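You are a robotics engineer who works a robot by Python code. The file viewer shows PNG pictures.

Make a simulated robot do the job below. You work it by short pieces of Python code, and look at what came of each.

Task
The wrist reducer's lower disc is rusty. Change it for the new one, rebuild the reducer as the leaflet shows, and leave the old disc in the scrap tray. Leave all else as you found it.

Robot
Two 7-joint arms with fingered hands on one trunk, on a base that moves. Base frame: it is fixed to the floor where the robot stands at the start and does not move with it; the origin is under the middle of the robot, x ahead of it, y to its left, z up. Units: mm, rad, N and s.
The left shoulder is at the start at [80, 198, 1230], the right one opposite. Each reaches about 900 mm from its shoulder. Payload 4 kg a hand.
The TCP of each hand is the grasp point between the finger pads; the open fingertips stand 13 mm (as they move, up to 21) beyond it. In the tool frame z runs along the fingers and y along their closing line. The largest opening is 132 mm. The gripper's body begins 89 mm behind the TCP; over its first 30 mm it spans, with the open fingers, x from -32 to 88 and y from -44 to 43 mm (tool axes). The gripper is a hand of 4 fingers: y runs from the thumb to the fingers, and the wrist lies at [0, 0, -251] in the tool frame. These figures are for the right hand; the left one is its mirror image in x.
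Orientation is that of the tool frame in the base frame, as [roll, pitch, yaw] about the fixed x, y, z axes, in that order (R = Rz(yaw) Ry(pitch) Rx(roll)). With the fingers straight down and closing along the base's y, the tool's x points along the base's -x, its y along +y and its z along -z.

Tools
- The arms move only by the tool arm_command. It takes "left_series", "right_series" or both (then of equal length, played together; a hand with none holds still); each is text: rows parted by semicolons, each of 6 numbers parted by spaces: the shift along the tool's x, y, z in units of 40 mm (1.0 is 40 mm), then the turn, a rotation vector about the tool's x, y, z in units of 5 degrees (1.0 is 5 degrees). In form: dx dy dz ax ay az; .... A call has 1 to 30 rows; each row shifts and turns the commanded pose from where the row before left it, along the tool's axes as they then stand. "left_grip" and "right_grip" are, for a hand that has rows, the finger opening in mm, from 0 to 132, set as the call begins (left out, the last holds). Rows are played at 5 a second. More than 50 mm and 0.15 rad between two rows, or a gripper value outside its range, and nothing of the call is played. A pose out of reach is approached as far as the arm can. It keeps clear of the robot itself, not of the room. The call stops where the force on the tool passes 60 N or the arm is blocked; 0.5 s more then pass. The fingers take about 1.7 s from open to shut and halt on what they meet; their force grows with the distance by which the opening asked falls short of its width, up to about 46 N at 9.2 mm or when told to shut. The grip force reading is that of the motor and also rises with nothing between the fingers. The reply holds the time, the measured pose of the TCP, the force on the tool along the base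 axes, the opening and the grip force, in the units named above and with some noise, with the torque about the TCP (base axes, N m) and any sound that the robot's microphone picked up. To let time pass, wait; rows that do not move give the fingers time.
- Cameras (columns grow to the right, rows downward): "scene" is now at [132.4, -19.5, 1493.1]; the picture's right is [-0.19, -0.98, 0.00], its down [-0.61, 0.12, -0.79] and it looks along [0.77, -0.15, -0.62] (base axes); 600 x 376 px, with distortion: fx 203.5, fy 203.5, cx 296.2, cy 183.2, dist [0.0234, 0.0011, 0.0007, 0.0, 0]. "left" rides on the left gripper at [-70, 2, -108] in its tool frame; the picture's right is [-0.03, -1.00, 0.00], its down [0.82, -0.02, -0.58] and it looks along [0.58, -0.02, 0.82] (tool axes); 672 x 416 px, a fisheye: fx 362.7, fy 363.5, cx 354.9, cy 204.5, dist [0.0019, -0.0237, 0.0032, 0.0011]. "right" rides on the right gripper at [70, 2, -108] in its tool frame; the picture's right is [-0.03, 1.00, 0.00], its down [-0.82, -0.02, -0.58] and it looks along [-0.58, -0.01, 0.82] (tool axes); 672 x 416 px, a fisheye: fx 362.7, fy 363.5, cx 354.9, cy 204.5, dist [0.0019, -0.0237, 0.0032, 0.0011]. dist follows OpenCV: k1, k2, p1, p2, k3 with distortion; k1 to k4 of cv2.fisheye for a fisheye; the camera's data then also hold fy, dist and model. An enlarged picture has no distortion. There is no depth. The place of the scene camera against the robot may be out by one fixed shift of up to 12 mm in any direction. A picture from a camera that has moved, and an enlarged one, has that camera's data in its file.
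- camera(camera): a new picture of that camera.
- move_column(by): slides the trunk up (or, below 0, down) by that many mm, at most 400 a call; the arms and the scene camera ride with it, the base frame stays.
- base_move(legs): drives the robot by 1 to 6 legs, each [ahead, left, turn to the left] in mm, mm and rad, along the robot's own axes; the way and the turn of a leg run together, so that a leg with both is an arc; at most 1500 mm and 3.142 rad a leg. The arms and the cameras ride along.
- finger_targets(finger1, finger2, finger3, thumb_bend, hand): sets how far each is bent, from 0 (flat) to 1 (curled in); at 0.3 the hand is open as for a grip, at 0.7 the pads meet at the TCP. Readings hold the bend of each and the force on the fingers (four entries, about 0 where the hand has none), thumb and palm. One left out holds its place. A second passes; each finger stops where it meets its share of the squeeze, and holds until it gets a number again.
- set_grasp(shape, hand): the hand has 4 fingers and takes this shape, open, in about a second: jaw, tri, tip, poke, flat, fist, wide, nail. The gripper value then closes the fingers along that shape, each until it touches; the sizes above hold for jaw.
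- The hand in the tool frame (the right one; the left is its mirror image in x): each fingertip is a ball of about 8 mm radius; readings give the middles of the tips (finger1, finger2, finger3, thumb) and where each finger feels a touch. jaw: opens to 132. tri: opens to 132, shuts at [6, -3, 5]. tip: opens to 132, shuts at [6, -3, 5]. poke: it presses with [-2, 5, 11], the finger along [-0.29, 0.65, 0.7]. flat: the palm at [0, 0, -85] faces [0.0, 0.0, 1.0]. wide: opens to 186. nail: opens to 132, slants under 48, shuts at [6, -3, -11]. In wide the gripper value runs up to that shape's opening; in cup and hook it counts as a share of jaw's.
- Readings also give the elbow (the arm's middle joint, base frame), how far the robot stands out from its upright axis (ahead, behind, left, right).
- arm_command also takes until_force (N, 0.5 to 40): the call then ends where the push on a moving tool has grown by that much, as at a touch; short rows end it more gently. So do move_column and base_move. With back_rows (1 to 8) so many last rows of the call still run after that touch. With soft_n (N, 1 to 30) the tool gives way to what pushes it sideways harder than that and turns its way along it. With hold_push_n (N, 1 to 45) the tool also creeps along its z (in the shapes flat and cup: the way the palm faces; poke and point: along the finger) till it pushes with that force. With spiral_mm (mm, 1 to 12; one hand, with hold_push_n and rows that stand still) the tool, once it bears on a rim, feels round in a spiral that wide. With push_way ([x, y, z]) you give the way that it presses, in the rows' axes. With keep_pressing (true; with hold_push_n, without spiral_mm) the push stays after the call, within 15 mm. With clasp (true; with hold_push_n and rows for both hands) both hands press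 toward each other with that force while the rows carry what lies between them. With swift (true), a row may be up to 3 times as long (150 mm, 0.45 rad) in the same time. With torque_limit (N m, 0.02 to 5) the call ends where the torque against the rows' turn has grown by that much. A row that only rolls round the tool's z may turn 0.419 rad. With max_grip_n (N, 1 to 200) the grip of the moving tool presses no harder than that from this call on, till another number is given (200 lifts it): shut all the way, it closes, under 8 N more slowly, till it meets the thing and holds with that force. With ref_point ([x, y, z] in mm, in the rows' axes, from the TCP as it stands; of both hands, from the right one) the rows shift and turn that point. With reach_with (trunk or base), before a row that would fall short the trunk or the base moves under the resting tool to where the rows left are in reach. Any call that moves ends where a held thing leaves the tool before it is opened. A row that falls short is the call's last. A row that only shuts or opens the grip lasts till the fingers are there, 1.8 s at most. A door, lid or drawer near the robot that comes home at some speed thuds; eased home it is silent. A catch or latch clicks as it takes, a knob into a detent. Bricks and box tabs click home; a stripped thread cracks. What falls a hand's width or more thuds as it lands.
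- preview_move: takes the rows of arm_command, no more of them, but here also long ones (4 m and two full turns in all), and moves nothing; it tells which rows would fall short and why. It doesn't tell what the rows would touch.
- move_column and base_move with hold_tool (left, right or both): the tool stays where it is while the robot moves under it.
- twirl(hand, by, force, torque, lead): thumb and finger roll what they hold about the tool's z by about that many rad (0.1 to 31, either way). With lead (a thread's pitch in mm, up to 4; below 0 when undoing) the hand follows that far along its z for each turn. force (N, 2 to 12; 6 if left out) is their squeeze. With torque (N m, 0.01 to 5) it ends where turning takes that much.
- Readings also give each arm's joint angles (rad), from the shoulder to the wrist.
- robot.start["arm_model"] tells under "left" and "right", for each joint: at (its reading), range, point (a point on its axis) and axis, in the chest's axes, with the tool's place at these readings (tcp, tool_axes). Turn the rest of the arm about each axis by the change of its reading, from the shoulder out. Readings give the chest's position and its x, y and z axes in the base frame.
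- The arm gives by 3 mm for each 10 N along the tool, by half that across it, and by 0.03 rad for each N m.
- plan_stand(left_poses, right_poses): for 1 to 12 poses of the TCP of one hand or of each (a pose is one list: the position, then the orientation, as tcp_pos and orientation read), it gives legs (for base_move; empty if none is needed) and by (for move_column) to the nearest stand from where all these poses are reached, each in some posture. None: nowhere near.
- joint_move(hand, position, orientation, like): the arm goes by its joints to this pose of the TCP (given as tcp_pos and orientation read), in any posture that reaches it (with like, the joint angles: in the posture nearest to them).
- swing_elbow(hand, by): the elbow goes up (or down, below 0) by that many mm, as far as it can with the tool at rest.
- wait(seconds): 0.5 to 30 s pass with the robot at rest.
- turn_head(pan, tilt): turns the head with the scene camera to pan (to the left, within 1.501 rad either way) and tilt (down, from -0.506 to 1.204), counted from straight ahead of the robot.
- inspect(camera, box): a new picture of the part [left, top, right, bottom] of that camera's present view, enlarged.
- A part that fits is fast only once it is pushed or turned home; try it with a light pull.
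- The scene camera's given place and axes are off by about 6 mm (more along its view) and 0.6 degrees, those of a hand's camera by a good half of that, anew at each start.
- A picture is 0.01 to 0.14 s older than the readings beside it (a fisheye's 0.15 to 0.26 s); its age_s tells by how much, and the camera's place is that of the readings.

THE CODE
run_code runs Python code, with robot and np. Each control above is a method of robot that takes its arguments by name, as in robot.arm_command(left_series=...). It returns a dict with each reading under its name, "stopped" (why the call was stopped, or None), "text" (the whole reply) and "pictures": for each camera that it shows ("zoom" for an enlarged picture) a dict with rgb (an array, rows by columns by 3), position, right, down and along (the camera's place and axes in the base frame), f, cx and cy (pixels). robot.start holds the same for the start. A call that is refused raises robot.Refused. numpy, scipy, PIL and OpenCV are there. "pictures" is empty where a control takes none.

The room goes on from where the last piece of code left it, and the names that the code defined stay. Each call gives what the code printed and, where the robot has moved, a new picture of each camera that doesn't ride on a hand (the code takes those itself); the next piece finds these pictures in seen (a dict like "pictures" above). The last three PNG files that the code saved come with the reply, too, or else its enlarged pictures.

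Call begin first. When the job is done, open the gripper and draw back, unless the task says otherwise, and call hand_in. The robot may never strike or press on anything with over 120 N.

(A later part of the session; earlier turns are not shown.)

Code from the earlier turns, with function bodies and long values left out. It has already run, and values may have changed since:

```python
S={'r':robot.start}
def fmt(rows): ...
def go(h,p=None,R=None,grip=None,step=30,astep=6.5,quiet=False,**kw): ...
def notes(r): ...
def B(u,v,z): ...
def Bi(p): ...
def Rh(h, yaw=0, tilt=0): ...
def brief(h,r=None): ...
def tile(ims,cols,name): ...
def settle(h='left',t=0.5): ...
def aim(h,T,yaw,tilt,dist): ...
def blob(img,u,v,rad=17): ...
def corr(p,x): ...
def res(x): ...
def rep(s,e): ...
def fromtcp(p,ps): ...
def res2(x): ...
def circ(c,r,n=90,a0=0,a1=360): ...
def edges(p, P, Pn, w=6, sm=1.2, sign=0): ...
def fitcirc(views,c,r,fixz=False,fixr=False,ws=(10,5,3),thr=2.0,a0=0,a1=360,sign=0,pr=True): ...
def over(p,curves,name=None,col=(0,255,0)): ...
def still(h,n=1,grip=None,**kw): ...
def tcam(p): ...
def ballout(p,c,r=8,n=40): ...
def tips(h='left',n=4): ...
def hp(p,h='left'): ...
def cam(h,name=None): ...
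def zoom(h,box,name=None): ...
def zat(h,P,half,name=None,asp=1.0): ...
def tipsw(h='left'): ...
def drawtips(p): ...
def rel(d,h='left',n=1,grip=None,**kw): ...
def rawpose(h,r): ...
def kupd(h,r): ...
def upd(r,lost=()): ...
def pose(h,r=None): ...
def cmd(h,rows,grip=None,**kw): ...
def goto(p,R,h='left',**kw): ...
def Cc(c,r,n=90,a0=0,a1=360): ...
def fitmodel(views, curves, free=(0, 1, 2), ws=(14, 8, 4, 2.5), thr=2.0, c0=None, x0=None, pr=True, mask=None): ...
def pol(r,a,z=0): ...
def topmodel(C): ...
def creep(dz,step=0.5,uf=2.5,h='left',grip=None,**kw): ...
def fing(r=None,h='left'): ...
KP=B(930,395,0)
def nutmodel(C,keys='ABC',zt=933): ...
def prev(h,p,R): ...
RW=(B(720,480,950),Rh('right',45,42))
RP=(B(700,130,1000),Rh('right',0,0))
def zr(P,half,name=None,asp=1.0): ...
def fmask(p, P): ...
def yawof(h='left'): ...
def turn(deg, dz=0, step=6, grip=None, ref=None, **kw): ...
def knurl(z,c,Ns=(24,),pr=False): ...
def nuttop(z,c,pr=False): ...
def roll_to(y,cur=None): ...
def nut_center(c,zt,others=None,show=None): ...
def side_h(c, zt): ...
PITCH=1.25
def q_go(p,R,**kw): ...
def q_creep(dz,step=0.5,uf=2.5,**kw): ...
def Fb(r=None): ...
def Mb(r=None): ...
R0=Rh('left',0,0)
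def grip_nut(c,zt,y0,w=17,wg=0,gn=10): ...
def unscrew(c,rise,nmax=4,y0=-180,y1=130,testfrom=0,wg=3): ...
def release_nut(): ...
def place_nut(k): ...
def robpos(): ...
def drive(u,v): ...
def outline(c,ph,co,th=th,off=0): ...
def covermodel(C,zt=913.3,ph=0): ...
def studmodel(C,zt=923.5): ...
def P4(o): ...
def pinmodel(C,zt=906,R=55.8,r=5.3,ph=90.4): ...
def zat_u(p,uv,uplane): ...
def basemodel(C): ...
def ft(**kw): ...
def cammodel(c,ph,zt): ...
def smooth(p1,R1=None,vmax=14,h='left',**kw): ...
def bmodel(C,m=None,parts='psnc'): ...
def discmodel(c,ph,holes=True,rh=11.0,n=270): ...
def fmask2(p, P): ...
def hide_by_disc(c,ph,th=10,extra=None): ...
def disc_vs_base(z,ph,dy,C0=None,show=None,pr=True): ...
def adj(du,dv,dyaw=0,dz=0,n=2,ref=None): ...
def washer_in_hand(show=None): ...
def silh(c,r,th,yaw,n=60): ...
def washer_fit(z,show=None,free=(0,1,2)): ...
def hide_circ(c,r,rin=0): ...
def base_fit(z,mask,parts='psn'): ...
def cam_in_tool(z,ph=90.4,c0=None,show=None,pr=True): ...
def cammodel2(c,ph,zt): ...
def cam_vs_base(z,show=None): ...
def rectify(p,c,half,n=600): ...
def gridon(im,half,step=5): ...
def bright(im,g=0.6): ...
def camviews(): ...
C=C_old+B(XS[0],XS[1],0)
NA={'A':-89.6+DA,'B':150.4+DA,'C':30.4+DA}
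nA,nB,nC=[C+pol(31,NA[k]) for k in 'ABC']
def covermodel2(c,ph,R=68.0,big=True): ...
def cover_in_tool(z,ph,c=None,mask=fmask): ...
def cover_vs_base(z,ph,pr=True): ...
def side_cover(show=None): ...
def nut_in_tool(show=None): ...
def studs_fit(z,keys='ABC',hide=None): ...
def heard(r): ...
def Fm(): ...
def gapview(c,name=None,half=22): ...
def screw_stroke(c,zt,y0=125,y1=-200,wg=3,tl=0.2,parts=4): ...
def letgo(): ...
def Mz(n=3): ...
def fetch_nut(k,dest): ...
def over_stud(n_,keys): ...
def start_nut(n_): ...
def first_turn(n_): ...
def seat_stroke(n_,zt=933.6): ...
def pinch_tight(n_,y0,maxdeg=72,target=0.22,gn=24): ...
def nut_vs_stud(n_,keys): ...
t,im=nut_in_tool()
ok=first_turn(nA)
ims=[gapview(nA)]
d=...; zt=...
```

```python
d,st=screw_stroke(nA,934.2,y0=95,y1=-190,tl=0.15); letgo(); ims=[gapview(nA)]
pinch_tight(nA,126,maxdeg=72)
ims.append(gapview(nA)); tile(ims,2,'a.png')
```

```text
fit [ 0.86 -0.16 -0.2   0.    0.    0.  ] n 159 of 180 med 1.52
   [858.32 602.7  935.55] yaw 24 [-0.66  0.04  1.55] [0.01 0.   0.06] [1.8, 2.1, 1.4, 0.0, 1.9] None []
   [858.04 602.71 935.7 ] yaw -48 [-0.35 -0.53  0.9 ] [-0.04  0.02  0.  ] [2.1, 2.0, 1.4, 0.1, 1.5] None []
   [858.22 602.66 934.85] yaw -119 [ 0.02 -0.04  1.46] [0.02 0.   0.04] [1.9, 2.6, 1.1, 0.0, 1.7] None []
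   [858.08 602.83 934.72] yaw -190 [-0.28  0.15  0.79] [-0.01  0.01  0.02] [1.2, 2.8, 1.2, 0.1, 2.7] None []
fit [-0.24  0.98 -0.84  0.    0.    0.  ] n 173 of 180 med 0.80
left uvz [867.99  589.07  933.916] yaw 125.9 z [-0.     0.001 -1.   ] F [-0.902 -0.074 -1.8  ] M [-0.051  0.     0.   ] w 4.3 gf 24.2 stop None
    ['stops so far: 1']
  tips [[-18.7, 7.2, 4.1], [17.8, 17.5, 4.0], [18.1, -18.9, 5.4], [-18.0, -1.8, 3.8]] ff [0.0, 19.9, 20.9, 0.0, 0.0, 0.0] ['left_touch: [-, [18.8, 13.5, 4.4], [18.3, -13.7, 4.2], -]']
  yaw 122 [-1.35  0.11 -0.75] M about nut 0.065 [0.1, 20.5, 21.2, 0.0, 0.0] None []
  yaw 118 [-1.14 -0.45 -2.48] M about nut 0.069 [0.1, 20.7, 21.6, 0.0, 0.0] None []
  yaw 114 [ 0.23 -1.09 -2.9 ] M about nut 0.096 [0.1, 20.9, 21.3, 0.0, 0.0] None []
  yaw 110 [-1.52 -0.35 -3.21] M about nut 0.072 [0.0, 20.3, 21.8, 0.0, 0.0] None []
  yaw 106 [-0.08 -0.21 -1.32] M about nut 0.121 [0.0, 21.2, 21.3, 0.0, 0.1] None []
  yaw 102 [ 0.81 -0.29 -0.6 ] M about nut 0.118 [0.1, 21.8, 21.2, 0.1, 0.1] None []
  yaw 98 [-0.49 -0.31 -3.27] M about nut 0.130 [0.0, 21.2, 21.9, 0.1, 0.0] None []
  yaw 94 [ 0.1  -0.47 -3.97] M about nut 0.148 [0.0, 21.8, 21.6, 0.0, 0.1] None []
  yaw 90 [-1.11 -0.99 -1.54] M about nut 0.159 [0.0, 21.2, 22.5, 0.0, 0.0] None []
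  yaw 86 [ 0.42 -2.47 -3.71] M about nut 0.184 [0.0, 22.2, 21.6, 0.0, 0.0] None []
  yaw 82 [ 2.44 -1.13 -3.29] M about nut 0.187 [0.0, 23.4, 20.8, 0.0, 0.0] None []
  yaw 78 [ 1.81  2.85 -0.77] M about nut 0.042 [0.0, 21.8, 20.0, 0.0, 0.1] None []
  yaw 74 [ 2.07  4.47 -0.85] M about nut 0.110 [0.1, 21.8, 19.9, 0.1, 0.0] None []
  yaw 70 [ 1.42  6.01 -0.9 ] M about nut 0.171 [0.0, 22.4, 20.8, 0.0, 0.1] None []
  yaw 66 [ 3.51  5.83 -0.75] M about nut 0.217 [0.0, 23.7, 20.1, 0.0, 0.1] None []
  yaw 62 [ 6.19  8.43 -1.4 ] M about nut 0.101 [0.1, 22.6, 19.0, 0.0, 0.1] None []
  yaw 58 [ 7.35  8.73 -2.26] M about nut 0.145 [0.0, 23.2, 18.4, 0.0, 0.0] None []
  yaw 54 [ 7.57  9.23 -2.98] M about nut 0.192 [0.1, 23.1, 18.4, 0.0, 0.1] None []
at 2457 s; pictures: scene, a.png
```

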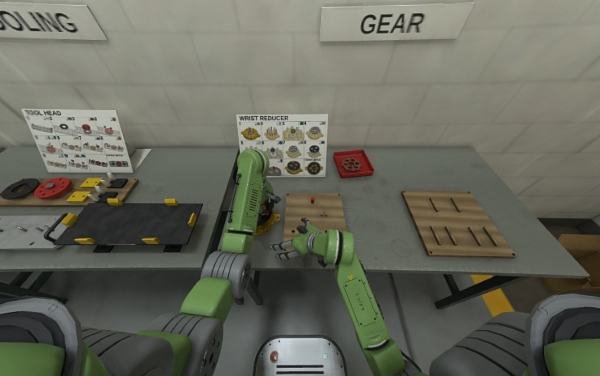

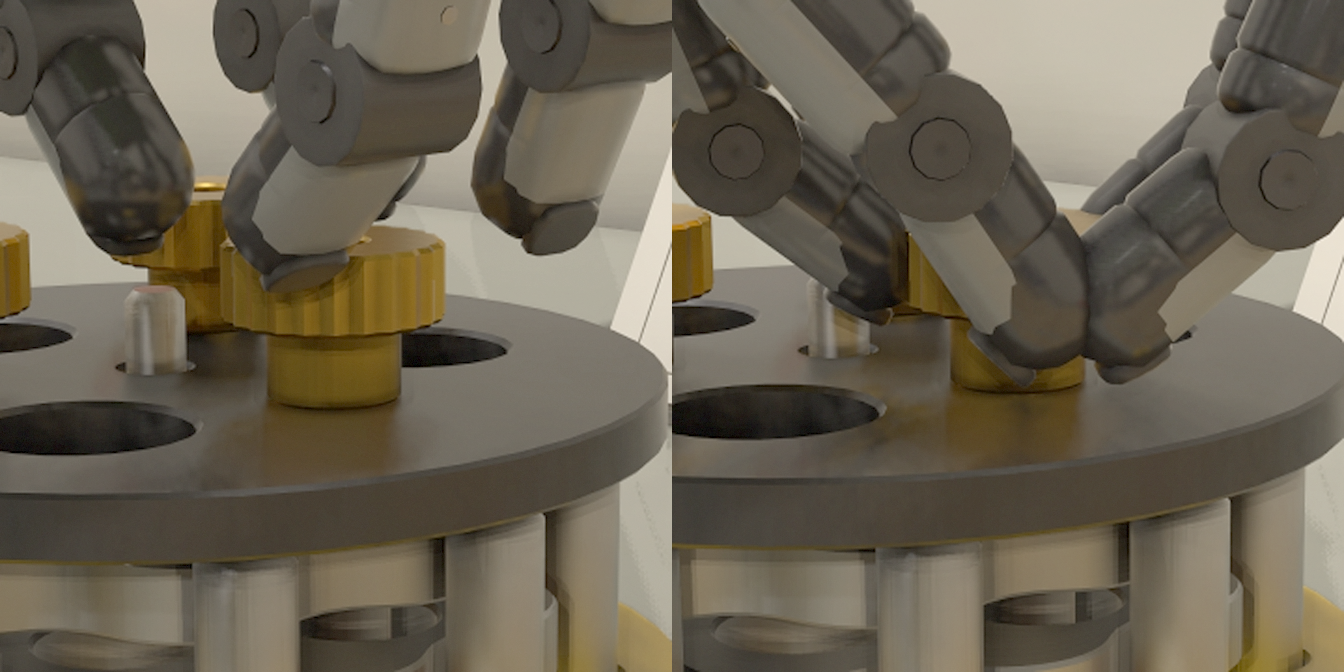

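```python
still('left',3,40); settle(); fing(); print(Fm())
r=q_creep(16,1.5,4); print(bool(r['stopped'])); rel((0,0,18),n=3); settle(); brief('left')
S['yaw']=yawof(); roll_to(0)
goto(C+B(20,0,975),R0,grip=100)
z=zat('left',C+[0,0,925],150)
M=[Cc(C+[0,0,923.6],2.8,24)]+nutmodel(C)+[Cc(C+[0,0,912.8],68,180)]
x,cv=fitmodel(z,M,free=(0,1,2,3),c0=C,mask=fmask,ws=(10,6,4,3),thr=1.2)
z1=zr(C+[0,0,915],70)
tile([bright(z1['rgb'][::-1,::-1]),over(dict(z,rgb=bright(z['rgb'])),[k[fmask(z,k)][::2] for k in cv])],2,'a.png')
```

```text
tips [[-17.7, 28.1, 4.4], [18.1, 28.3, 5.2], [18.5, -28.1, 4.5], [-19.2, -28.1, 5.1]] ff [0.1, 0.0, 4.7, 0.0, 0.1, 0.0] ['left_touch: [-, -, [22.9, -39.0, 2.3], -]']
[-1.138 -4.553  2.71 ]
False
left uvz [845.979 589.978 968.284] yaw 54.1 z [ 0.004  0.001 -1.   ] F [-0.254  0.256 -0.1  ] M [-0.012  0.008  0.04 ] w 40.2 gf 0.0 stop None
    ['stops so far: 1']
left uvz [875.76  633.974 974.973] yaw -0.1 z [ 0.001  0.001 -1.   ] F [0.395 0.587 0.4  ] M [ 0.041 -0.002 -0.01 ] w 98.3 gf 0.0 stop None
    ['stops so far: 1']
fit [ 0.31  0.37 -0.34  0.22  0.    0.  ] n 385 of 444 med 0.54
at 2467 s; pictures: scene, a.png
```

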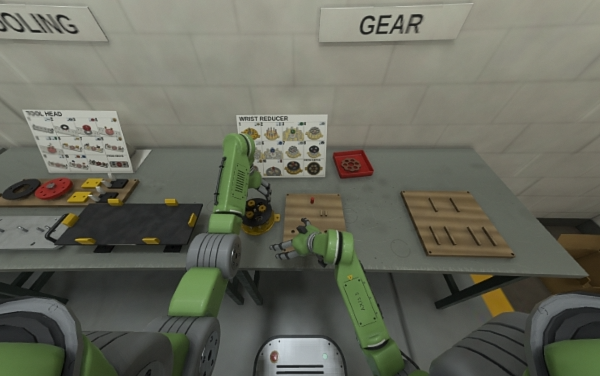

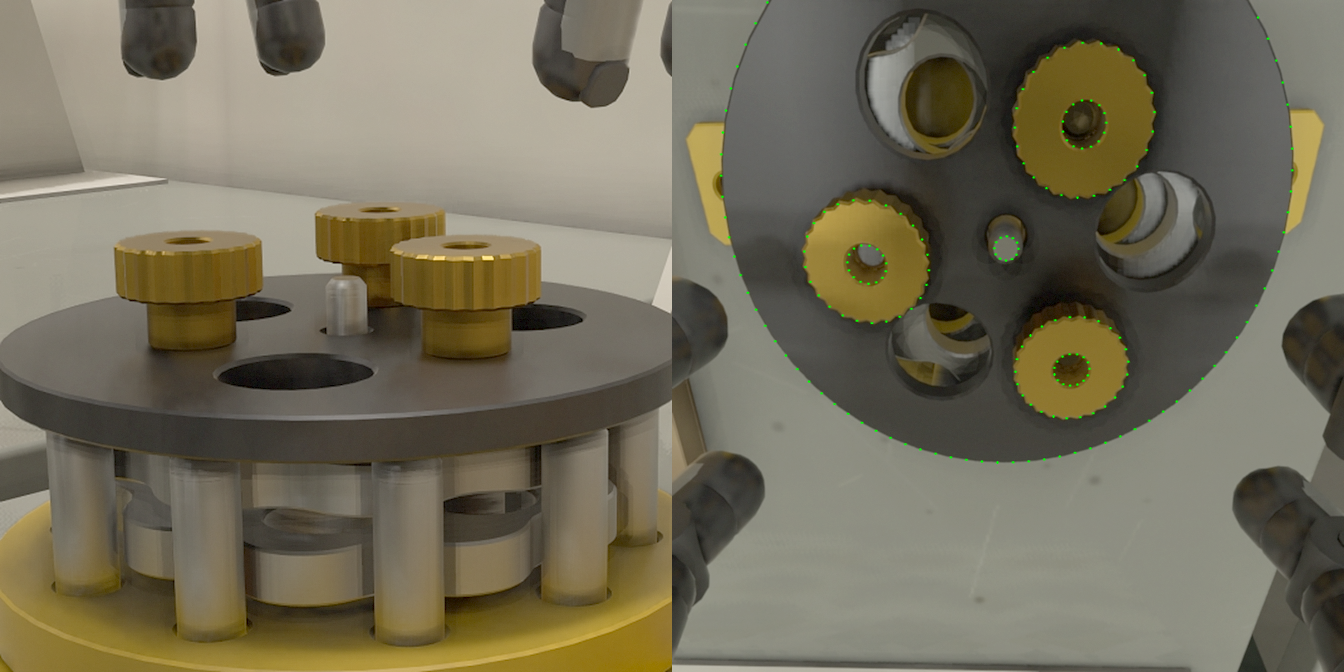

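```python
still('left',2,40); S['yaw']=0
q_go(nC+[0,0,965],R0)
pinch_tight(nC,-130,maxdeg=36,target=0.175)
still('left',3,38); settle(); fing(); print(Fm())
r=q_creep(16,1.5,4); print(bool(r['stopped'])); rel((0,0,22),n=3); settle(); brief('left')
S['yaw']=yawof(); roll_to(30)
```

```text
fit [ 0.07 -0.34 -1.85  0.    0.    0.  ] n 172 of 180 med 1.04
left uvz [893.791 664.077 934.265] yaw -129.9 z [-0.001  0.    -1.   ] F [-0.708 -0.546 -1.2  ] M [-0.    -0.051  0.06 ] w 6.0 gf 24.0 stop None
    ['stops so far: 1']
  tips [[-17.8, 6.0, 5.2], [17.8, 19.1, 3.9], [18.1, -18.1, 4.7], [-18.6, -4.5, 4.4]] ff [0.0, 21.3, 21.8, 0.0, 0.1, 0.0] ['left_touch: [-, [18.1, 13.8, 4.6], [18.9, -12.8, 4.6], -]']
  yaw -134 [-1.4  -0.9  -3.13] M about nut 0.216 [0.0, 23.0, 22.6, 0.0, 0.0] None []
  tips [[-18.2, 26.9, 5.4], [18.2, 27.0, 4.9], [17.9, -27.2, 4.0], [-18.7, -26.8, 4.6]] ff [0.1, 0.1, 0.0, 0.0, 0.0, 0.0] []
[ 0.057 -0.03  -0.03 ]
False
left uvz [894.854 663.047 972.804] yaw -133.8 z [-0.001  0.002 -1.   ] F [ 0.764 -0.258 -0.1  ] M [ 0.006 -0.029  0.01 ] w 38.5 gf 0.0 stop None
    ['stops so far: 1']
at 2495 s; pictures: scene, 2926_zoom.png
```

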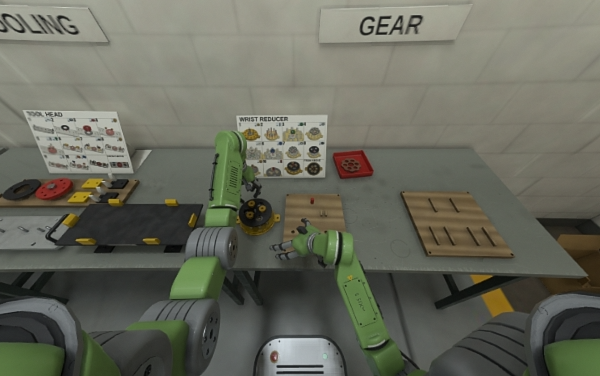

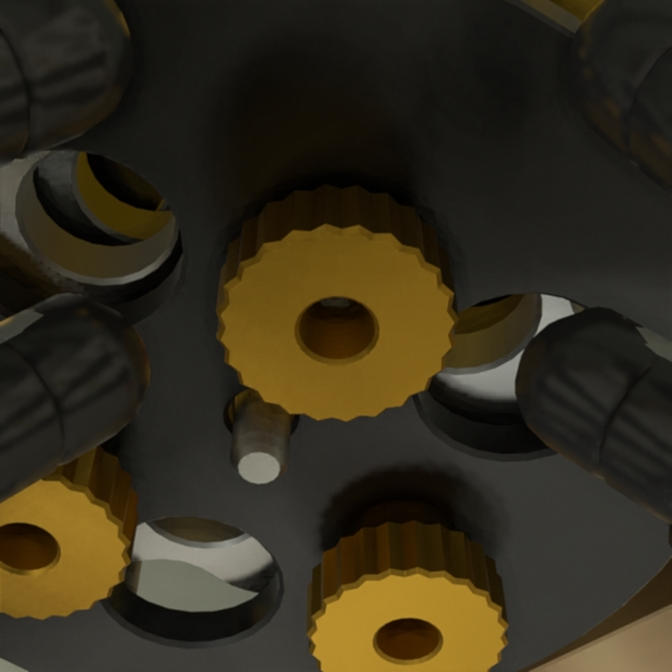

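```python
r=go('right',RP[0]+B(0,10,0),RP[1],step=14,astep=3.5)
print(Bi(KP))
Kp=KP*[1,1,0]; Rk2=Rh('left',32.5,0)
goto(Kp+[0,0,972]-Rk2@[18,0,0],Rk2,grip=30); S['yaw']=32.5
goto(Kp+[0,0,918]-Rk2@[18,0,0],Rk2)
def knobmodel(c,z,r=7.9,h=30):
    o=z['position']; d=(c-o)*[1,1,0]; d/=np.linalg.norm(d); n=np.cross(d,[0,0,1]); yaw=np.degrees(np.arctan2(*Bi(d)[[1,0]]))
    M=[Cc(c-[0,0,0.8],r,40,yaw-80,yaw+80)]
    for s in(-1,1):
        P=np.array([c+n*s*r-[0,0,zz] for zz in np.linspace(3,h-2,20)]); M.append((P,P+n*s*.5))
    M.append(Cc(c-[0,0,h-0.5],r,40,yaw+110,yaw+250))
    return M
z=zat('left',Kp+[0,0,890],70)
x,cv=fitmodel(z,knobmodel(Kp+[0,0,898.3],z),free=(0,1,2),mask=fmask,ws=(20,12,6,4),thr=1.0)
over(dict(z,rgb=bright(z['rgb'])),cv,'a.png')
```

```text
right uvz [ 700.913  138.542 1000.829] yaw 0.2 z [ 0.001 -0.001 -1.   ] F [ 0.804  0.055 -0.8  ] M [-0.012  0.008  0.01 ] w 131.8 gf 0.0 stop None
    ['stops so far: 1']
[930. 395.   0.]
left uvz [913.971 383.611 972.65 ] yaw 32.6 z [ 0.003 -0.002 -1.   ] F [-0.311  0.55  -0.4  ] M [0.    0.051 0.03 ] w 30.5 gf 0.1 stop None
    ['stops so far: 1']
left uvz [914.558 385.986 917.596] yaw 32.5 z [-0.005 -0.    -1.   ] F [0.356 0.783 0.4  ] M [-0.014 -0.033  0.01 ] w 30.5 gf 0.1 stop None
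    ['stops so far: 1']
fit [0.23 0.96 1.79 0.   0.   0.  ] n 119 of 120 med 0.62
at 2505 s; pictures: scene, a.png
```

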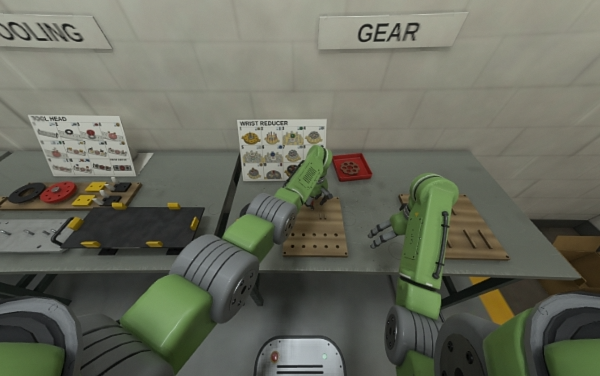

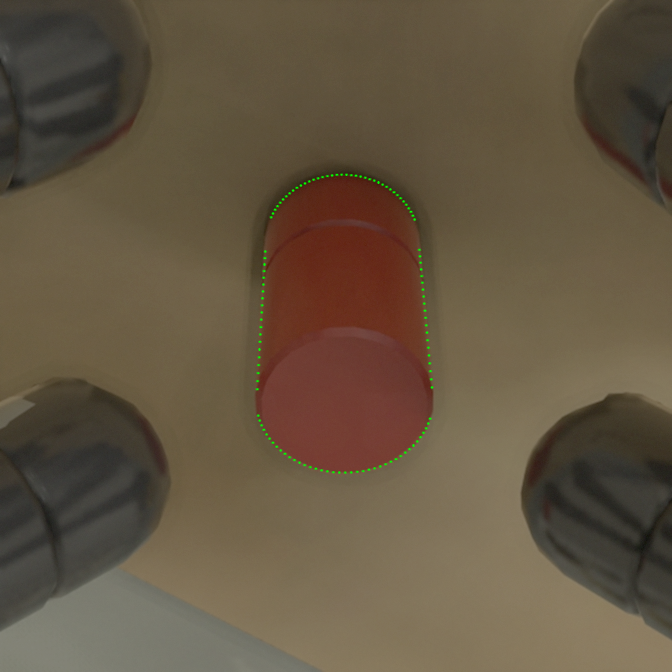

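```python
K2=Kp+B(x[0]+0.4,x[1]+0.25,0)
goto(K2+[0,0,912]-Rk2@[18,0,0],Rk2)
r=creep(-11,0.8,2.5); settle(); fing()
def knob_in_tool(show=None,zt=2.5):
    tp,tR=pose('left'); z=zat('left',tp+tR@[18,0,10],70); tp,tR=z['tcp']; c=tp+tR@[18,0,zt]
    x,cv=fitmodel(z,knobmodel(c,z),free=(0,1,2),mask=fmask,ws=(20,12,6,4),thr=1.0)
    t=tR.T@(c+B(*x[:3])-tp); print('knob top in tool',t.round(2))
    return t,over(dict(z,rgb=bright(z['rgb'])),[k[fmask(z,k)] for k in cv if fmask(z,k).any()]+drawtips(z),show)
t,im=knob_in_tool('a.png')
```

```text
left uvz [915.162 386.778 912.191] yaw 32.5 z [ 0.  0. -1.] F [ 0.038 -0.196 -0.7  ] M [ 0.008  0.012 -0.02 ] w 30.5 gf 0.0 stop None
    ['stops so far: 1']
left uvz [914.993 387.115 901.126] yaw 32.5 z [ 0.  0. -1.] F [-0.725  0.062 -0.4  ] M [-0.024 -0.035  0.05 ] w 30.5 gf 0.0 stop None
    ['stops so far: 1']
  tips [[-18.0, 23.0, 5.4], [18.5, 21.5, 5.1], [17.8, -22.6, 4.7], [-19.2, -22.9, 5.1]] ff [0.1, 0.1, 0.0, 0.0, 0.1, 0.0] []
fit [ 0.21 -1.12  0.97  0.    0.    0.  ] n 116 of 120 med 0.50
knob top in tool [17.57  1.05  1.53]
at 2511 s; pictures: scene, a.png
```

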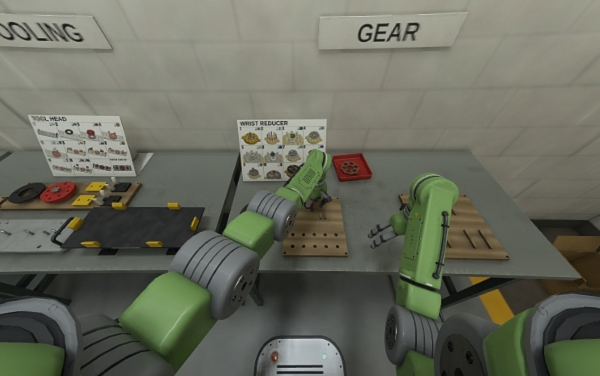

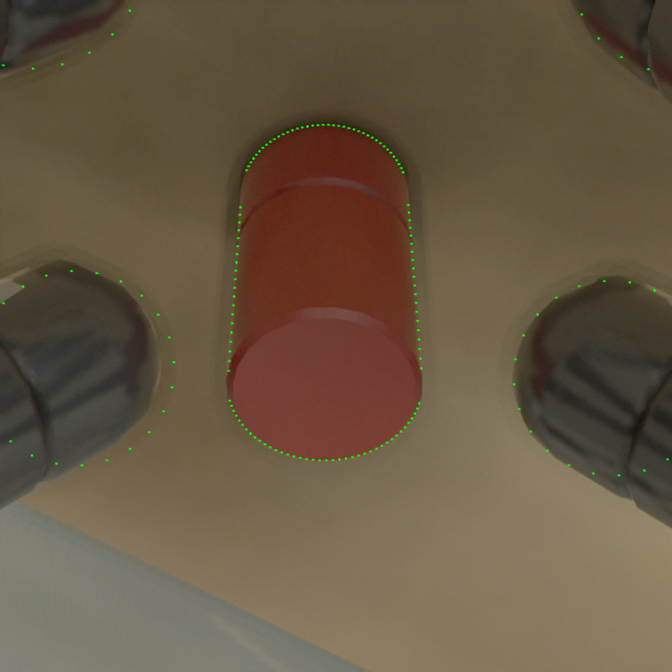

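```python
cmd('left',[[0,0.5/40,0,0,0,0]]*2); settle()
still('left',3,20); still('left',6,0,max_grip_n=6); settle(); fing()
still('left',3,0,max_grip_n=18); settle(); fing(); print(Fm())
q_creep(4,0.5,4); q_creep(12,1,4); settle(); fing()
t,im=knob_in_tool('a.png')
```

```text
tips [[-17.6, 6.1, 3.9], [17.6, 14.8, 4.9], [18.3, -12.0, 4.9], [-19.2, -6.5, 4.0]] ff [0.0, 5.7, 5.7, 0.0, 0.1, 0.1] ['left_touch: [-, [18.2, 9.3, 4.5], [17.6, -6.6, 5.7], -]']
  tips [[-18.0, 4.9, 3.7], [17.6, 14.1, 5.7], [18.3, -12.0, 4.9], [-18.5, -4.6, 3.8]] ff [0.0, 16.5, 16.5, 0.0, 0.0, 0.1] ['left_touch: [-, [17.9, 8.6, 4.3], [17.7, -7.2, 4.6], -]']
[-0.121  0.201 -0.41 ]
  tips [[-18.0, 4.9, 3.7], [17.6, 14.1, 5.7], [18.3, -12.0, 4.9], [-18.5, -4.6, 3.8]] ff [0.0, 16.5, 16.5, 0.0, 0.0, 0.1] ['left_touch: [-, [17.8, 9.2, 5.0], [17.3, -7.1, 4.9], -]']
fit [ 0.41 -1.32  2.85  0.    0.    0.  ] n 79 of 120 med 0.26
knob top in tool [17.64  1.34 -0.35]
at 2522 s; pictures: scene, a.png
```

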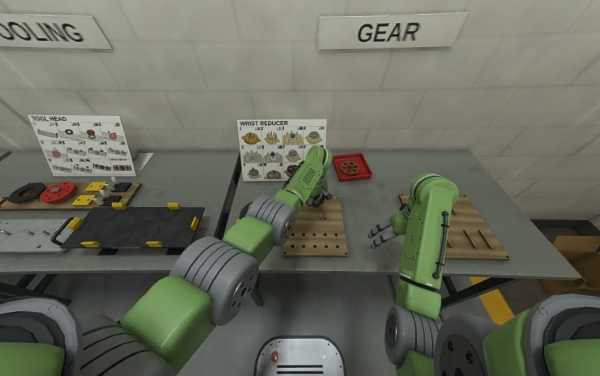

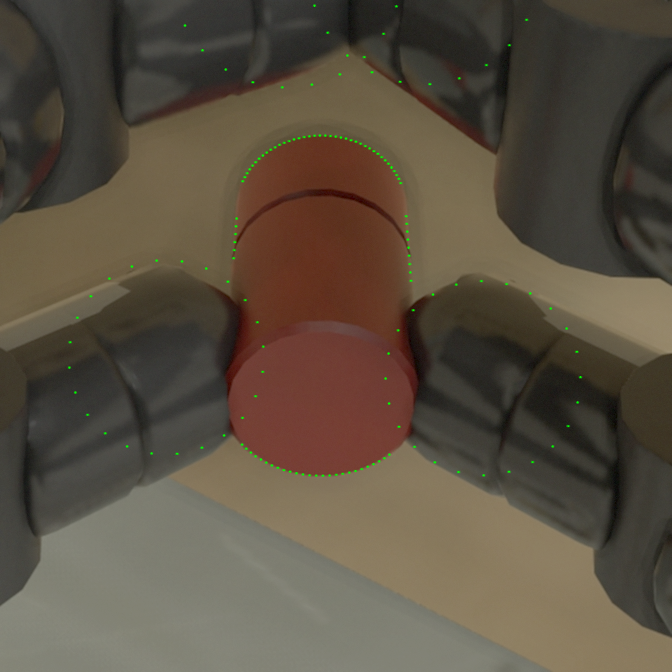

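```python
p,R=pose('left'); smooth(p+[0,0,66],R,vmax=10)
Cs=C+B(0.3,0.35,0)
smooth(Cs+[0,0,982]-Rk2@[17.8,1.3,0],Rk2,vmax=16); fing()
r=go('right',RW[0],RW[1],step=12,astep=3); settle()
smooth(Cs+[0,0,959]-Rk2@[17.8,1.3,0],Rk2,vmax=4)
def knob_vs_shaft():
    z=zat('left',C+[0,0,930],150); tp,tR=z['tcp']
    def m(p,P):
        ok=fmask(p,P); o=p['position']
        for zz in np.linspace(0,31,8): ok&=hide_circ(tp+tR@[17.8,1.3,zz],7)(p,P)
        return ok
    M=[Cc(C+[0,0,923.6],2.8,24)]+nutmodel(C)+[Cc(C+[0,0,912.8],68,180)]
    x,cv=fitmodel(z,M,free=(0,1,2),c0=C,mask=m,ws=(10,6,4,3),thr=1.2)
    t,_=knob_in_tool(zt=0.5); print('knob - shaft',Bi(tp+tR@t-C-B(*x[:3])).round(2))
    z1=zr(C+[0,0,930],30)
    tile([bright(z1['rgb'][::-1,::-1]),over(dict(z,rgb=bright(z['rgb'])),[k[m(z,k)][::2] for k in cv if m(z,k).any()])],2,'a.png')
knob_vs_shaft()
```

```text
left uvz [914.767 387.467 982.455] yaw 32.6 z [ 0.001  0.    -1.   ] F [-0.175  0.373  0.5  ] M [0.039 0.008 0.01 ] w 4.4 gf 18.2 stop None
    ['stops so far: 1']
left uvz [841.308 625.762 982.583] yaw 32.6 z [ 0.001  0.    -1.   ] F [-0.094  1.001  0.   ] M [-0.02  -0.004  0.   ] w 4.2 gf 17.8 stop None
    ['stops so far: 1']
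  tips [[-18.0, 4.9, 3.7], [17.9, 14.4, 4.3], [18.3, -12.0, 4.9], [-18.5, -4.6, 3.8]] ff [0.1, 16.6, 16.7, 0.0, 0.1, 0.0] ['left_touch: [-, [17.2, 9.3, 5.3], [17.6, -6.9, 5.2], -]']
right uvz [718.412 461.118 952.292] yaw 41.9 z [ 0.462  0.437 -0.772] F [ 0.117 -0.079 -1.1  ] M [-0.028 -0.016  0.   ] w 131.8 gf 0.1 stop None
    ['right hand out of reach, approached as far as the arm can: row 28 (row 28: joint 5 at its end (1 is at the shoulder); short by 7.0 mm and 0.017 rad)', 'stops so far: 1']
left uvz [840.764 625.468 958.842] yaw 32.5 z [ 0.  0. -1.] F [ 0.747  0.35  -0.7  ] M [ 0.022 -0.006 -0.02 ] w 4.2 gf 18.2 stop None
    ['stops so far: 1']
fit [-0.07  0.23 -0.67  0.    0.    0.  ] n 120 of 444 med 0.25
fit [-0.   -1.59  1.71  0.    0.    0.  ] n 83 of 120 med 0.41
knob top in tool [17.14  1.34 -1.21]
knob - shaft [ -0.01  -0.55 960.72]
at 2541 s; pictures: scene, a.png
```

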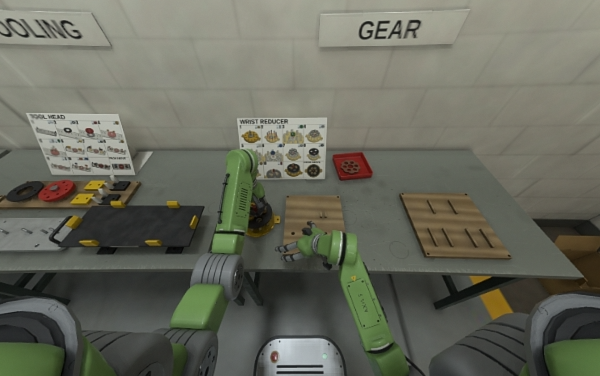

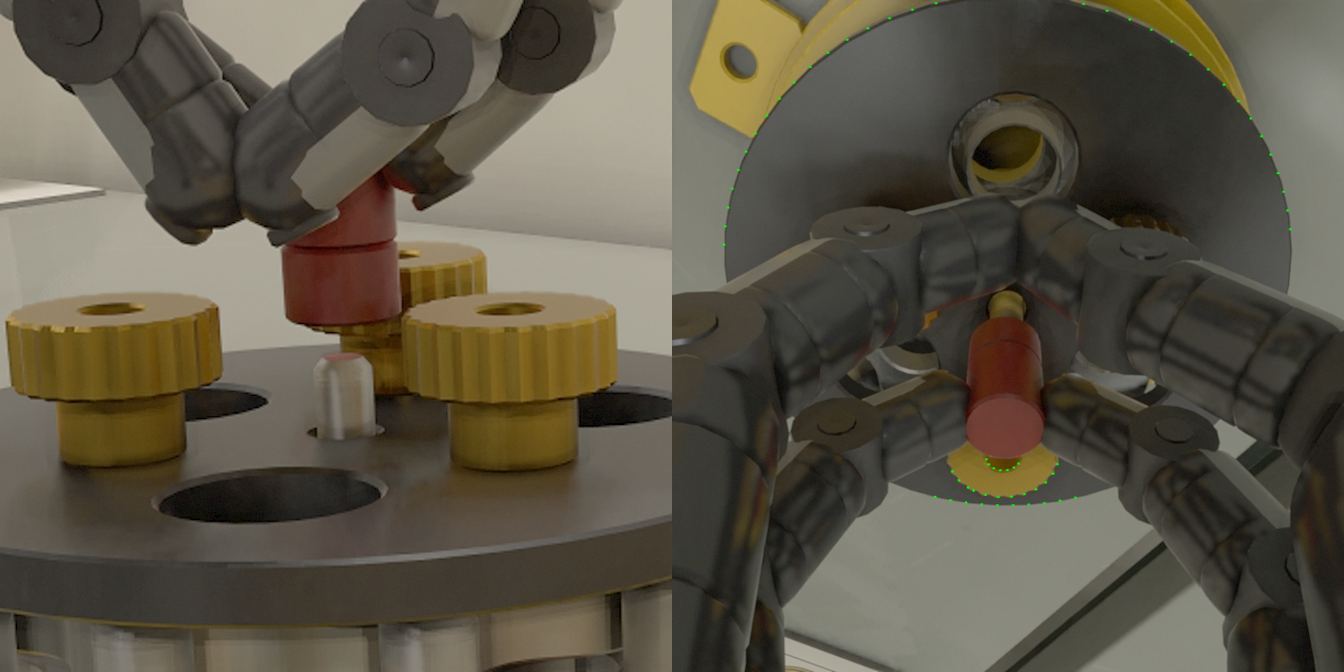

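```python
for i in range(10):
    r=q_creep(-1.5,0.3,3.0); settle(); f=Fm()
    print(Bi(pose('left')[0]).round(2),f.round(2),S['r']['left_finger forces'],bool(r['stopped']),heard(r))
    if f[2]>1.5 or np.hypot(*f[:2])>2.5: break
z1=zr(C+[0,0,930],30); z=zat('left',C+[0,0,935],70)
tile([bright(z1['rgb'][::-1,::-1]),bright(z['rgb'])],2,'a.png')
```

```text
[840.84 625.53 957.57] [-0.15  0.4  -0.37] [0.1, 16.6, 16.6, 0.1, 0.0, 0.0] False []
[841.01 625.69 955.9 ] [-0.28  0.14  0.01] [0.0, 16.6, 16.6, 0.0, 0.1, 0.0] False []
[841.44 625.65 954.52] [-0.   -0.09 -0.44] [0.0, 16.7, 16.6, 0.0, 0.0, 0.1] False []
[841.54 625.95 953.1 ] [-0.13 -0.14  0.07] [0.0, 16.5, 16.7, 0.0, 0.0, 0.0] False []
[841.34 625.77 951.29] [-0.35  0.58  0.24] [0.0, 16.6, 16.6, 0.1, 0.1, 0.0] False []
[841.33 625.85 949.81] [-0.47  0.15 -0.22] [0.0, 16.6, 16.6, 0.0, 0.0, 0.0] False []
[841.22 625.87 948.23] [-0.16 -0.21 -0.09] [0.0, 16.6, 16.6, 0.0, 0.1, 0.1] False []
[841.13 625.68 946.84] [-0.05 -0.03 -0.2 ] [0.1, 16.6, 16.6, 0.1, 0.0, 0.0] False []
[841.14 625.64 945.24] [-0.31 -0.14 -0.27] [0.1, 16.7, 16.6, 0.1, 0.1, 0.0] False []
[841.3  625.67 943.79] [-1.27  0.42 -0.03] [0.0, 16.3, 17.0, 0.0, 0.0, 0.0] False []
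at 2559 s; pictures: scene, a.png
```

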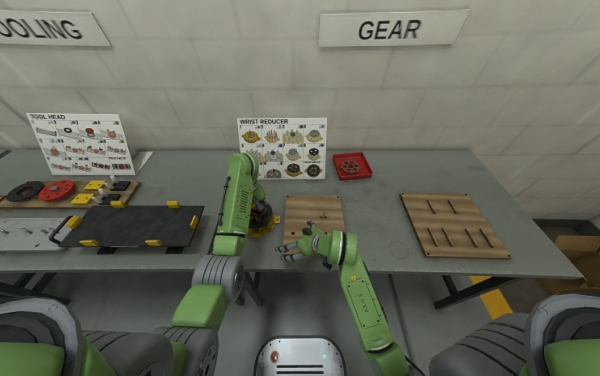

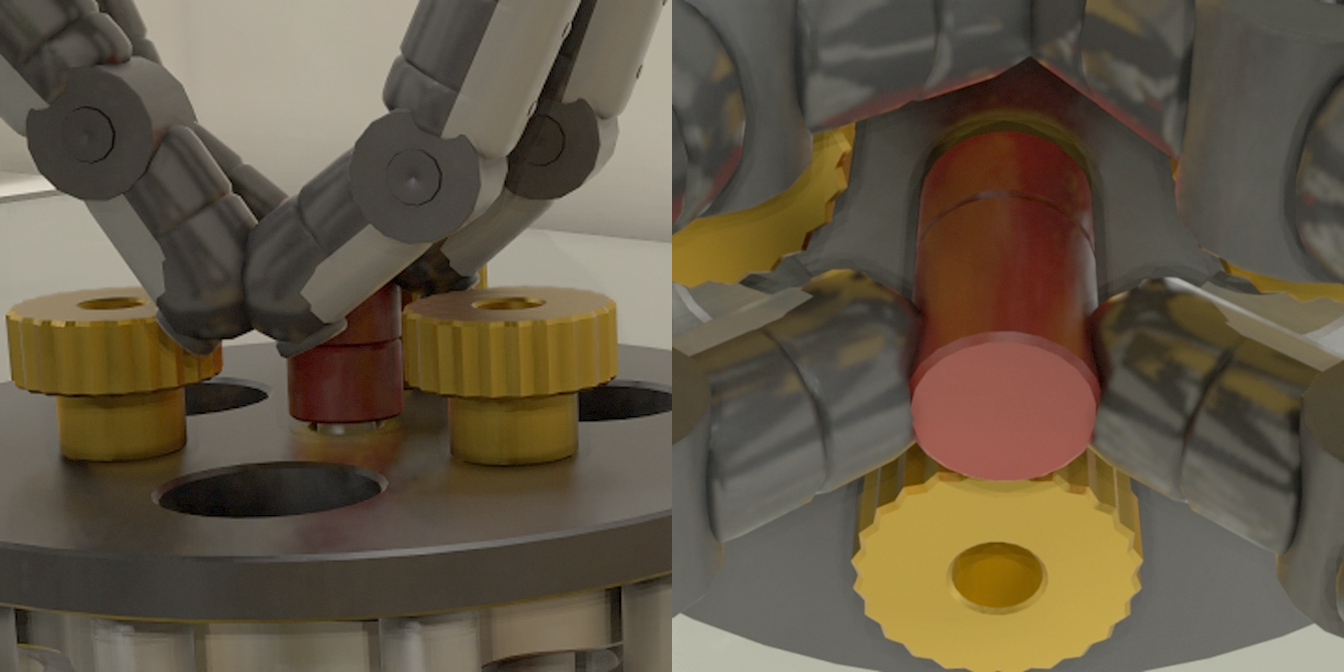

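```python
still('left',2,0,max_grip_n=24); adj(-0.2,0.05)
for i in range(14):
    r=rel((0,0,-0.4)); h1=heard(r); r2=settle(); f=Fm()
    print(Bi(pose('left')[0]).round(2),f.round(2),S['r']['left_finger forces'],h1,heard(r2),[l for l in S['r']['text'].split('\n') if l.startswith('left_touch')])
    if f[2]>9 or np.hypot(*f[:2])>5 or h1 or heard(r2): break
z1=zr(C+[0,0,925],30); z=zat('left',C+[0,0,935],70)
tile([bright(z1['rgb'][::-1,::-1]),bright(z['rgb'])],2,'a.png')
```

```text
[841.32 625.67 943.28] [ 0.09 -0.07 -0.64] [0.0, 21.8, 21.7, 0.0, 0.1, 0.1] [] [] ['left_touch: [-, [18.6, 9.5, 4.4], [18.2, -6.8, 4.0], -]']
[841.41 625.67 942.71] [ 0.1  -0.37  0.06] [0.0, 21.8, 21.7, 0.0, 0.0, 0.0] [] [] ['left_touch: [-, [18.3, 9.3, 3.8], [17.9, -6.8, 4.1], -]']
[841.41 625.67 942.31] [-0.08 -0.35 -0.17] [0.0, 21.8, 21.8, 0.1, 0.0, 0.0] [] [] ['left_touch: [-, [17.8, 9.2, 3.9], [17.9, -6.7, 4.4], -]']
[841.41 625.67 941.91] [-0.35 -0.19 -0.23] [0.0, 21.8, 21.7, 0.0, 0.0, 0.0] [] [] ['left_touch: [-, [18.2, 9.1, 3.8], [18.4, -7.7, 4.0], -]']
[841.41 625.67 941.51] [-0.32 -0.51  1.03] [0.0, 21.9, 21.9, 0.1, 0.0, 0.0] [] [] ['left_touch: [-, [17.8, 8.6, 4.1], [18.3, -6.7, 4.1], -]']
[841.41 625.67 941.11] [-0.32 -0.1   1.92] [0.1, 21.9, 21.9, 0.1, 0.0, 0.1] [] [] ['left_touch: [-, [17.7, 8.5, 4.1], [17.2, -6.9, 3.8], -]']
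[841.56 625.53 940.98] [-0.14  0.79  3.37] [0.0, 21.8, 22.9, 0.1, 0.0, 0.0] [] [] ['left_touch: [-, [17.8, 9.3, 4.2], [18.3, -7.6, 3.7], -]']
[841.56 625.53 940.58] [-1.14  0.33  4.27] [0.0, 21.9, 22.9, 0.0, 0.1, 0.1] [] [] ['left_touch: [-, [18.1, 9.1, 3.7], [18.6, -7.1, 3.4], -]']
[841.56 625.53 940.18] [-0.96  0.25  3.94] [0.0, 21.9, 22.8, 0.0, 0.1, 0.0] [] [] ['left_touch: [-, [18.0, 9.0, 3.1], [17.8, -6.3, 4.2], -]']
[841.41 625.47 940.44] [-0.84  0.71  4.38] [0.1, 22.4, 23.0, 0.0, 0.0, 0.1] [] [] ['left_touch: [-, [18.5, 8.7, 3.5], [18.6, -7.0, 3.7], -]']
[841.41 625.47 940.04] [-1.07  0.26  5.7 ] [0.0, 22.2, 23.2, 0.0, 0.1, 0.1] [] [] ['left_touch: [-, [18.1, 9.3, 3.4], [18.0, -6.7, 4.2], -]']
[841.41 625.47 939.64] [-1.23  0.24  5.83] [0.0, 22.2, 23.2, 0.0, 0.0, 0.0] [] [] ['left_touch: [-, [17.9, 9.2, 3.2], [18.1, -6.7, 4.5], -]']
[841.37 625.44 939.98] [-1.56  0.85  7.34] [0.0, 22.6, 24.0, 0.0, 0.0, 0.0] [] [] ['left_touch: [-, [17.8, 9.1, 4.0], [17.6, -7.4, 3.9], -]']
[841.37 625.44 939.58] [-2.19 -0.32  7.42] [0.0, 23.0, 23.4, 0.1, 0.1, 0.0] [] [] ['left_touch: [-, [18.7, 9.2, 4.4], [17.9, -7.0, 4.3], -]']
at 2573 s; pictures: scene, a.png
```

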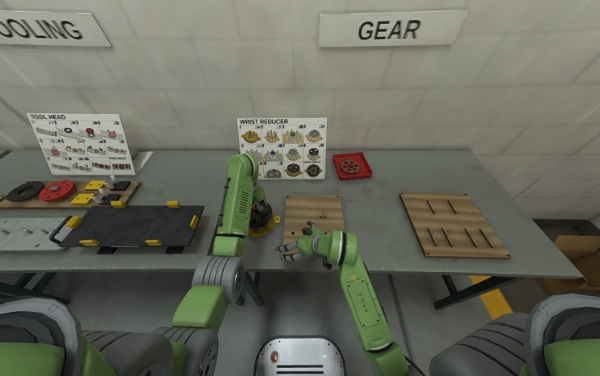

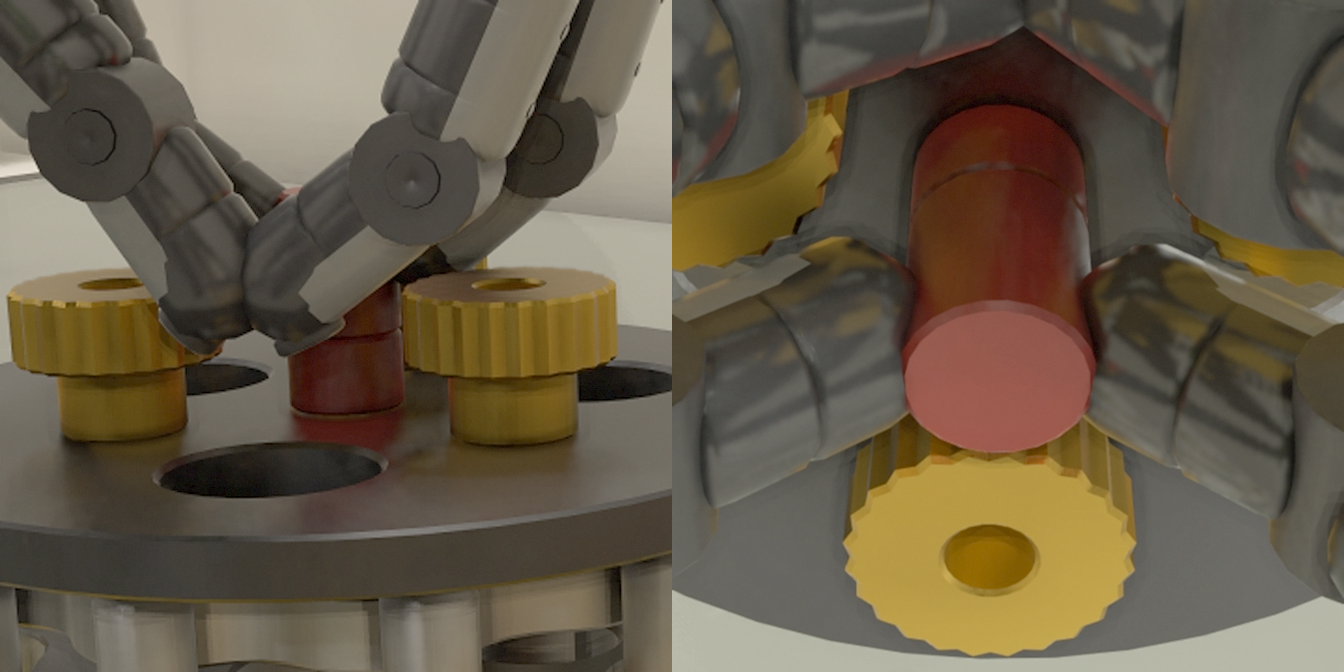

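```python
def extra(r): return [l for l in r['text'].split('\n') if not any(l.startswith(k) for k in ['time','left_','right_','trunk travel','robot x','stands','chest','head pan','stops so far']) and 'joints allow' not in l]
still('left',2,0,max_grip_n=32)
for i in range(14):
    r=rel((0,0,-0.5)); h1=extra(r); r2=settle(); f=Fm()
    print(Bi(pose('left')[0]).round(2),f.round(2),S['r']['left_finger forces'],h1,extra(r2),[l for l in S['r']['text'].split('\n') if l.startswith('left_touch')])
    if f[2]>15 or np.hypot(*f[:2])>6 or h1 or extra(r2): break
z1=zr(C+[0,0,925],30); z=zat('left',C+[0,0,935],70)
tile([bright(z1['rgb'][::-1,::-1]),bright(z['rgb'])],2,'a.png')
```

```text
[841.24 625.71 939.62] [-1.88 -1.05  6.69] [0.0, 30.1, 30.6, 0.0, 0.0, 0.1] [] [] ['left_touch: [-, [18.1, 8.6, 4.4], [17.9, -7.2, 3.9], -]']
[841.24 625.71 939.12] [-2.02  0.55  7.71] [0.1, 29.9, 31.2, 0.0, 0.0, 0.0] [] [] ['left_touch: [-, [17.6, 9.3, 3.8], [18.3, -6.5, 3.9], -]']
[841.24 625.71 938.62] [-2.26  0.34  7.09] [0.1, 29.8, 31.1, 0.0, 0.0, 0.1] [] [] ['left_touch: [-, [17.6, 8.9, 4.5], [18.2, -6.1, 4.3], -]']
[841.17 625.87 939.1 ] [-2.71  0.65  9.35] [0.0, 29.4, 32.1, 0.1, 0.0, 0.0] ['heard: snap'] [] ['left_touch: [-, [18.6, 9.0, 3.8], [17.1, -7.0, 4.3], -]']
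at 2577 s; pictures: scene, a.png
```

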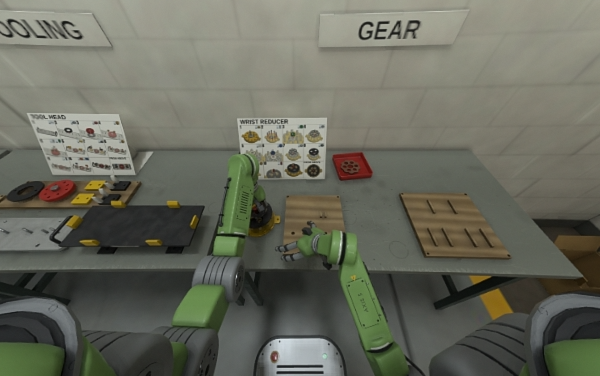

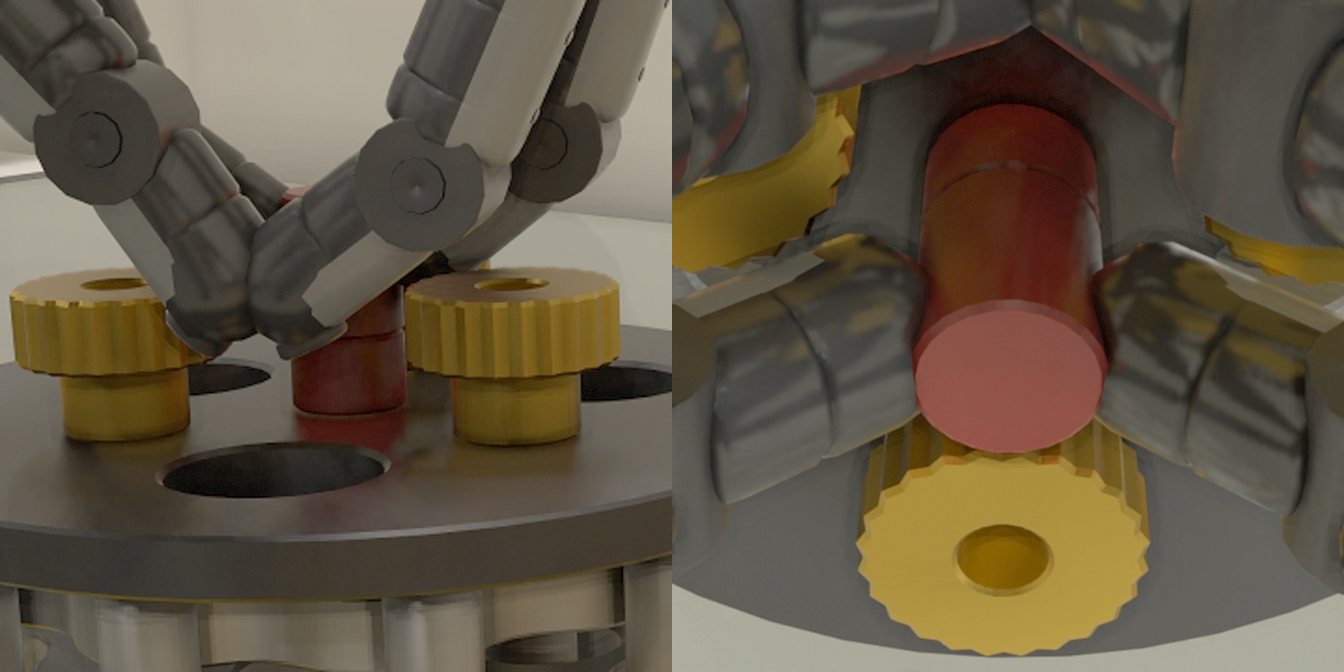

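```python
still('left',2,0,max_grip_n=20)
for i in range(18):
    r=rel((0,0,0.4)); h1=extra(r); r2=settle(); f=Fm()
    print(Bi(pose('left')[0]).round(2),f.round(2),S['r']['left_finger forces'],h1,extra(r2))
    if f[2]<-2.2 or h1 or extra(r2): break
z1=zr(C+[0,0,925],30); z=zat('left',C+[0,0,935],70)
tile([bright(z1['rgb'][::-1,::-1]),bright(z['rgb'])],2,'a.png')
```

```text
[841.04 625.97 940.04] [-1.31 -0.75  9.17] [0.1, 21.6, 22.0, 0.0, 0.1, 0.0] [] []
[841.04 625.97 940.44] [-2.59 -0.03  8.  ] [0.0, 21.0, 22.4, 0.1, 0.1, 0.1] [] []
[841.04 625.97 940.84] [-2.24  0.65  7.95] [0.1, 20.9, 22.4, 0.0, 0.1, 0.1] [] []
[841.04 625.97 941.24] [-2.15  0.09  8.43] [0.0, 20.9, 22.6, 0.1, 0.1, 0.0] [] []
[841.04 625.97 941.64] [-2.31  0.21  7.76] [0.0, 20.9, 22.5, 0.0, 0.0, 0.0] [] []
[841.04 625.97 942.04] [-2.15  0.28  6.11] [0.1, 20.5, 22.0, 0.1, 0.0, 0.0] [] []
[841.04 625.97 942.44] [-2.17  0.25  6.2 ] [0.0, 20.6, 21.9, 0.1, 0.0, 0.0] [] []
[841.04 625.97 942.84] [-2.04  0.67  6.25] [0.0, 20.6, 21.9, 0.1, 0.1, 0.0] [] []
[840.88 626.04 942.81] [-1.62  0.24  4.56] [0.1, 20.4, 21.3, 0.0, 0.1, 0.0] [] []
[840.88 626.04 943.21] [-1.37  0.43  4.6 ] [0.0, 20.5, 21.3, 0.0, 0.0, 0.0] [] []
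[840.88 626.04 943.61] [-1.15  0.23  4.31] [0.0, 20.4, 21.4, 0.0, 0.0, 0.0] [] []
[840.96 625.91 943.61] [-0.79  0.02  4.37] [0.1, 20.2, 20.6, 0.1, 0.0, 0.0] [] []
[840.96 625.91 944.01] [-0.78 -0.09  2.09] [0.0, 20.0, 20.2, 0.0, 0.0, 0.0] [] []
[840.96 625.91 944.41] [-0.08 -1.79  2.15] [0.1, 20.7, 19.0, 0.0, 0.1, 0.1] [] []
[840.96 625.91 944.81] [-0.28 -2.21  2.38] [0.0, 20.7, 19.0, 0.1, 0.1, 0.0] [] []
[840.96 625.91 945.21] [-0.11 -2.57  1.85] [0.0, 20.8, 19.1, 0.1, 0.0, 0.1] [] []
[840.94 625.84 944.75] [-0.01 -1.08  0.29] [0.0, 19.8, 19.0, 0.2, 0.0, 0.0] [] []
[840.94 625.84 945.15] [ 0.1  -0.49 -0.23] [0.0, 19.7, 19.1, 0.1, 0.1, 0.0] [] []
at 2593 s; pictures: scene, a.png
```

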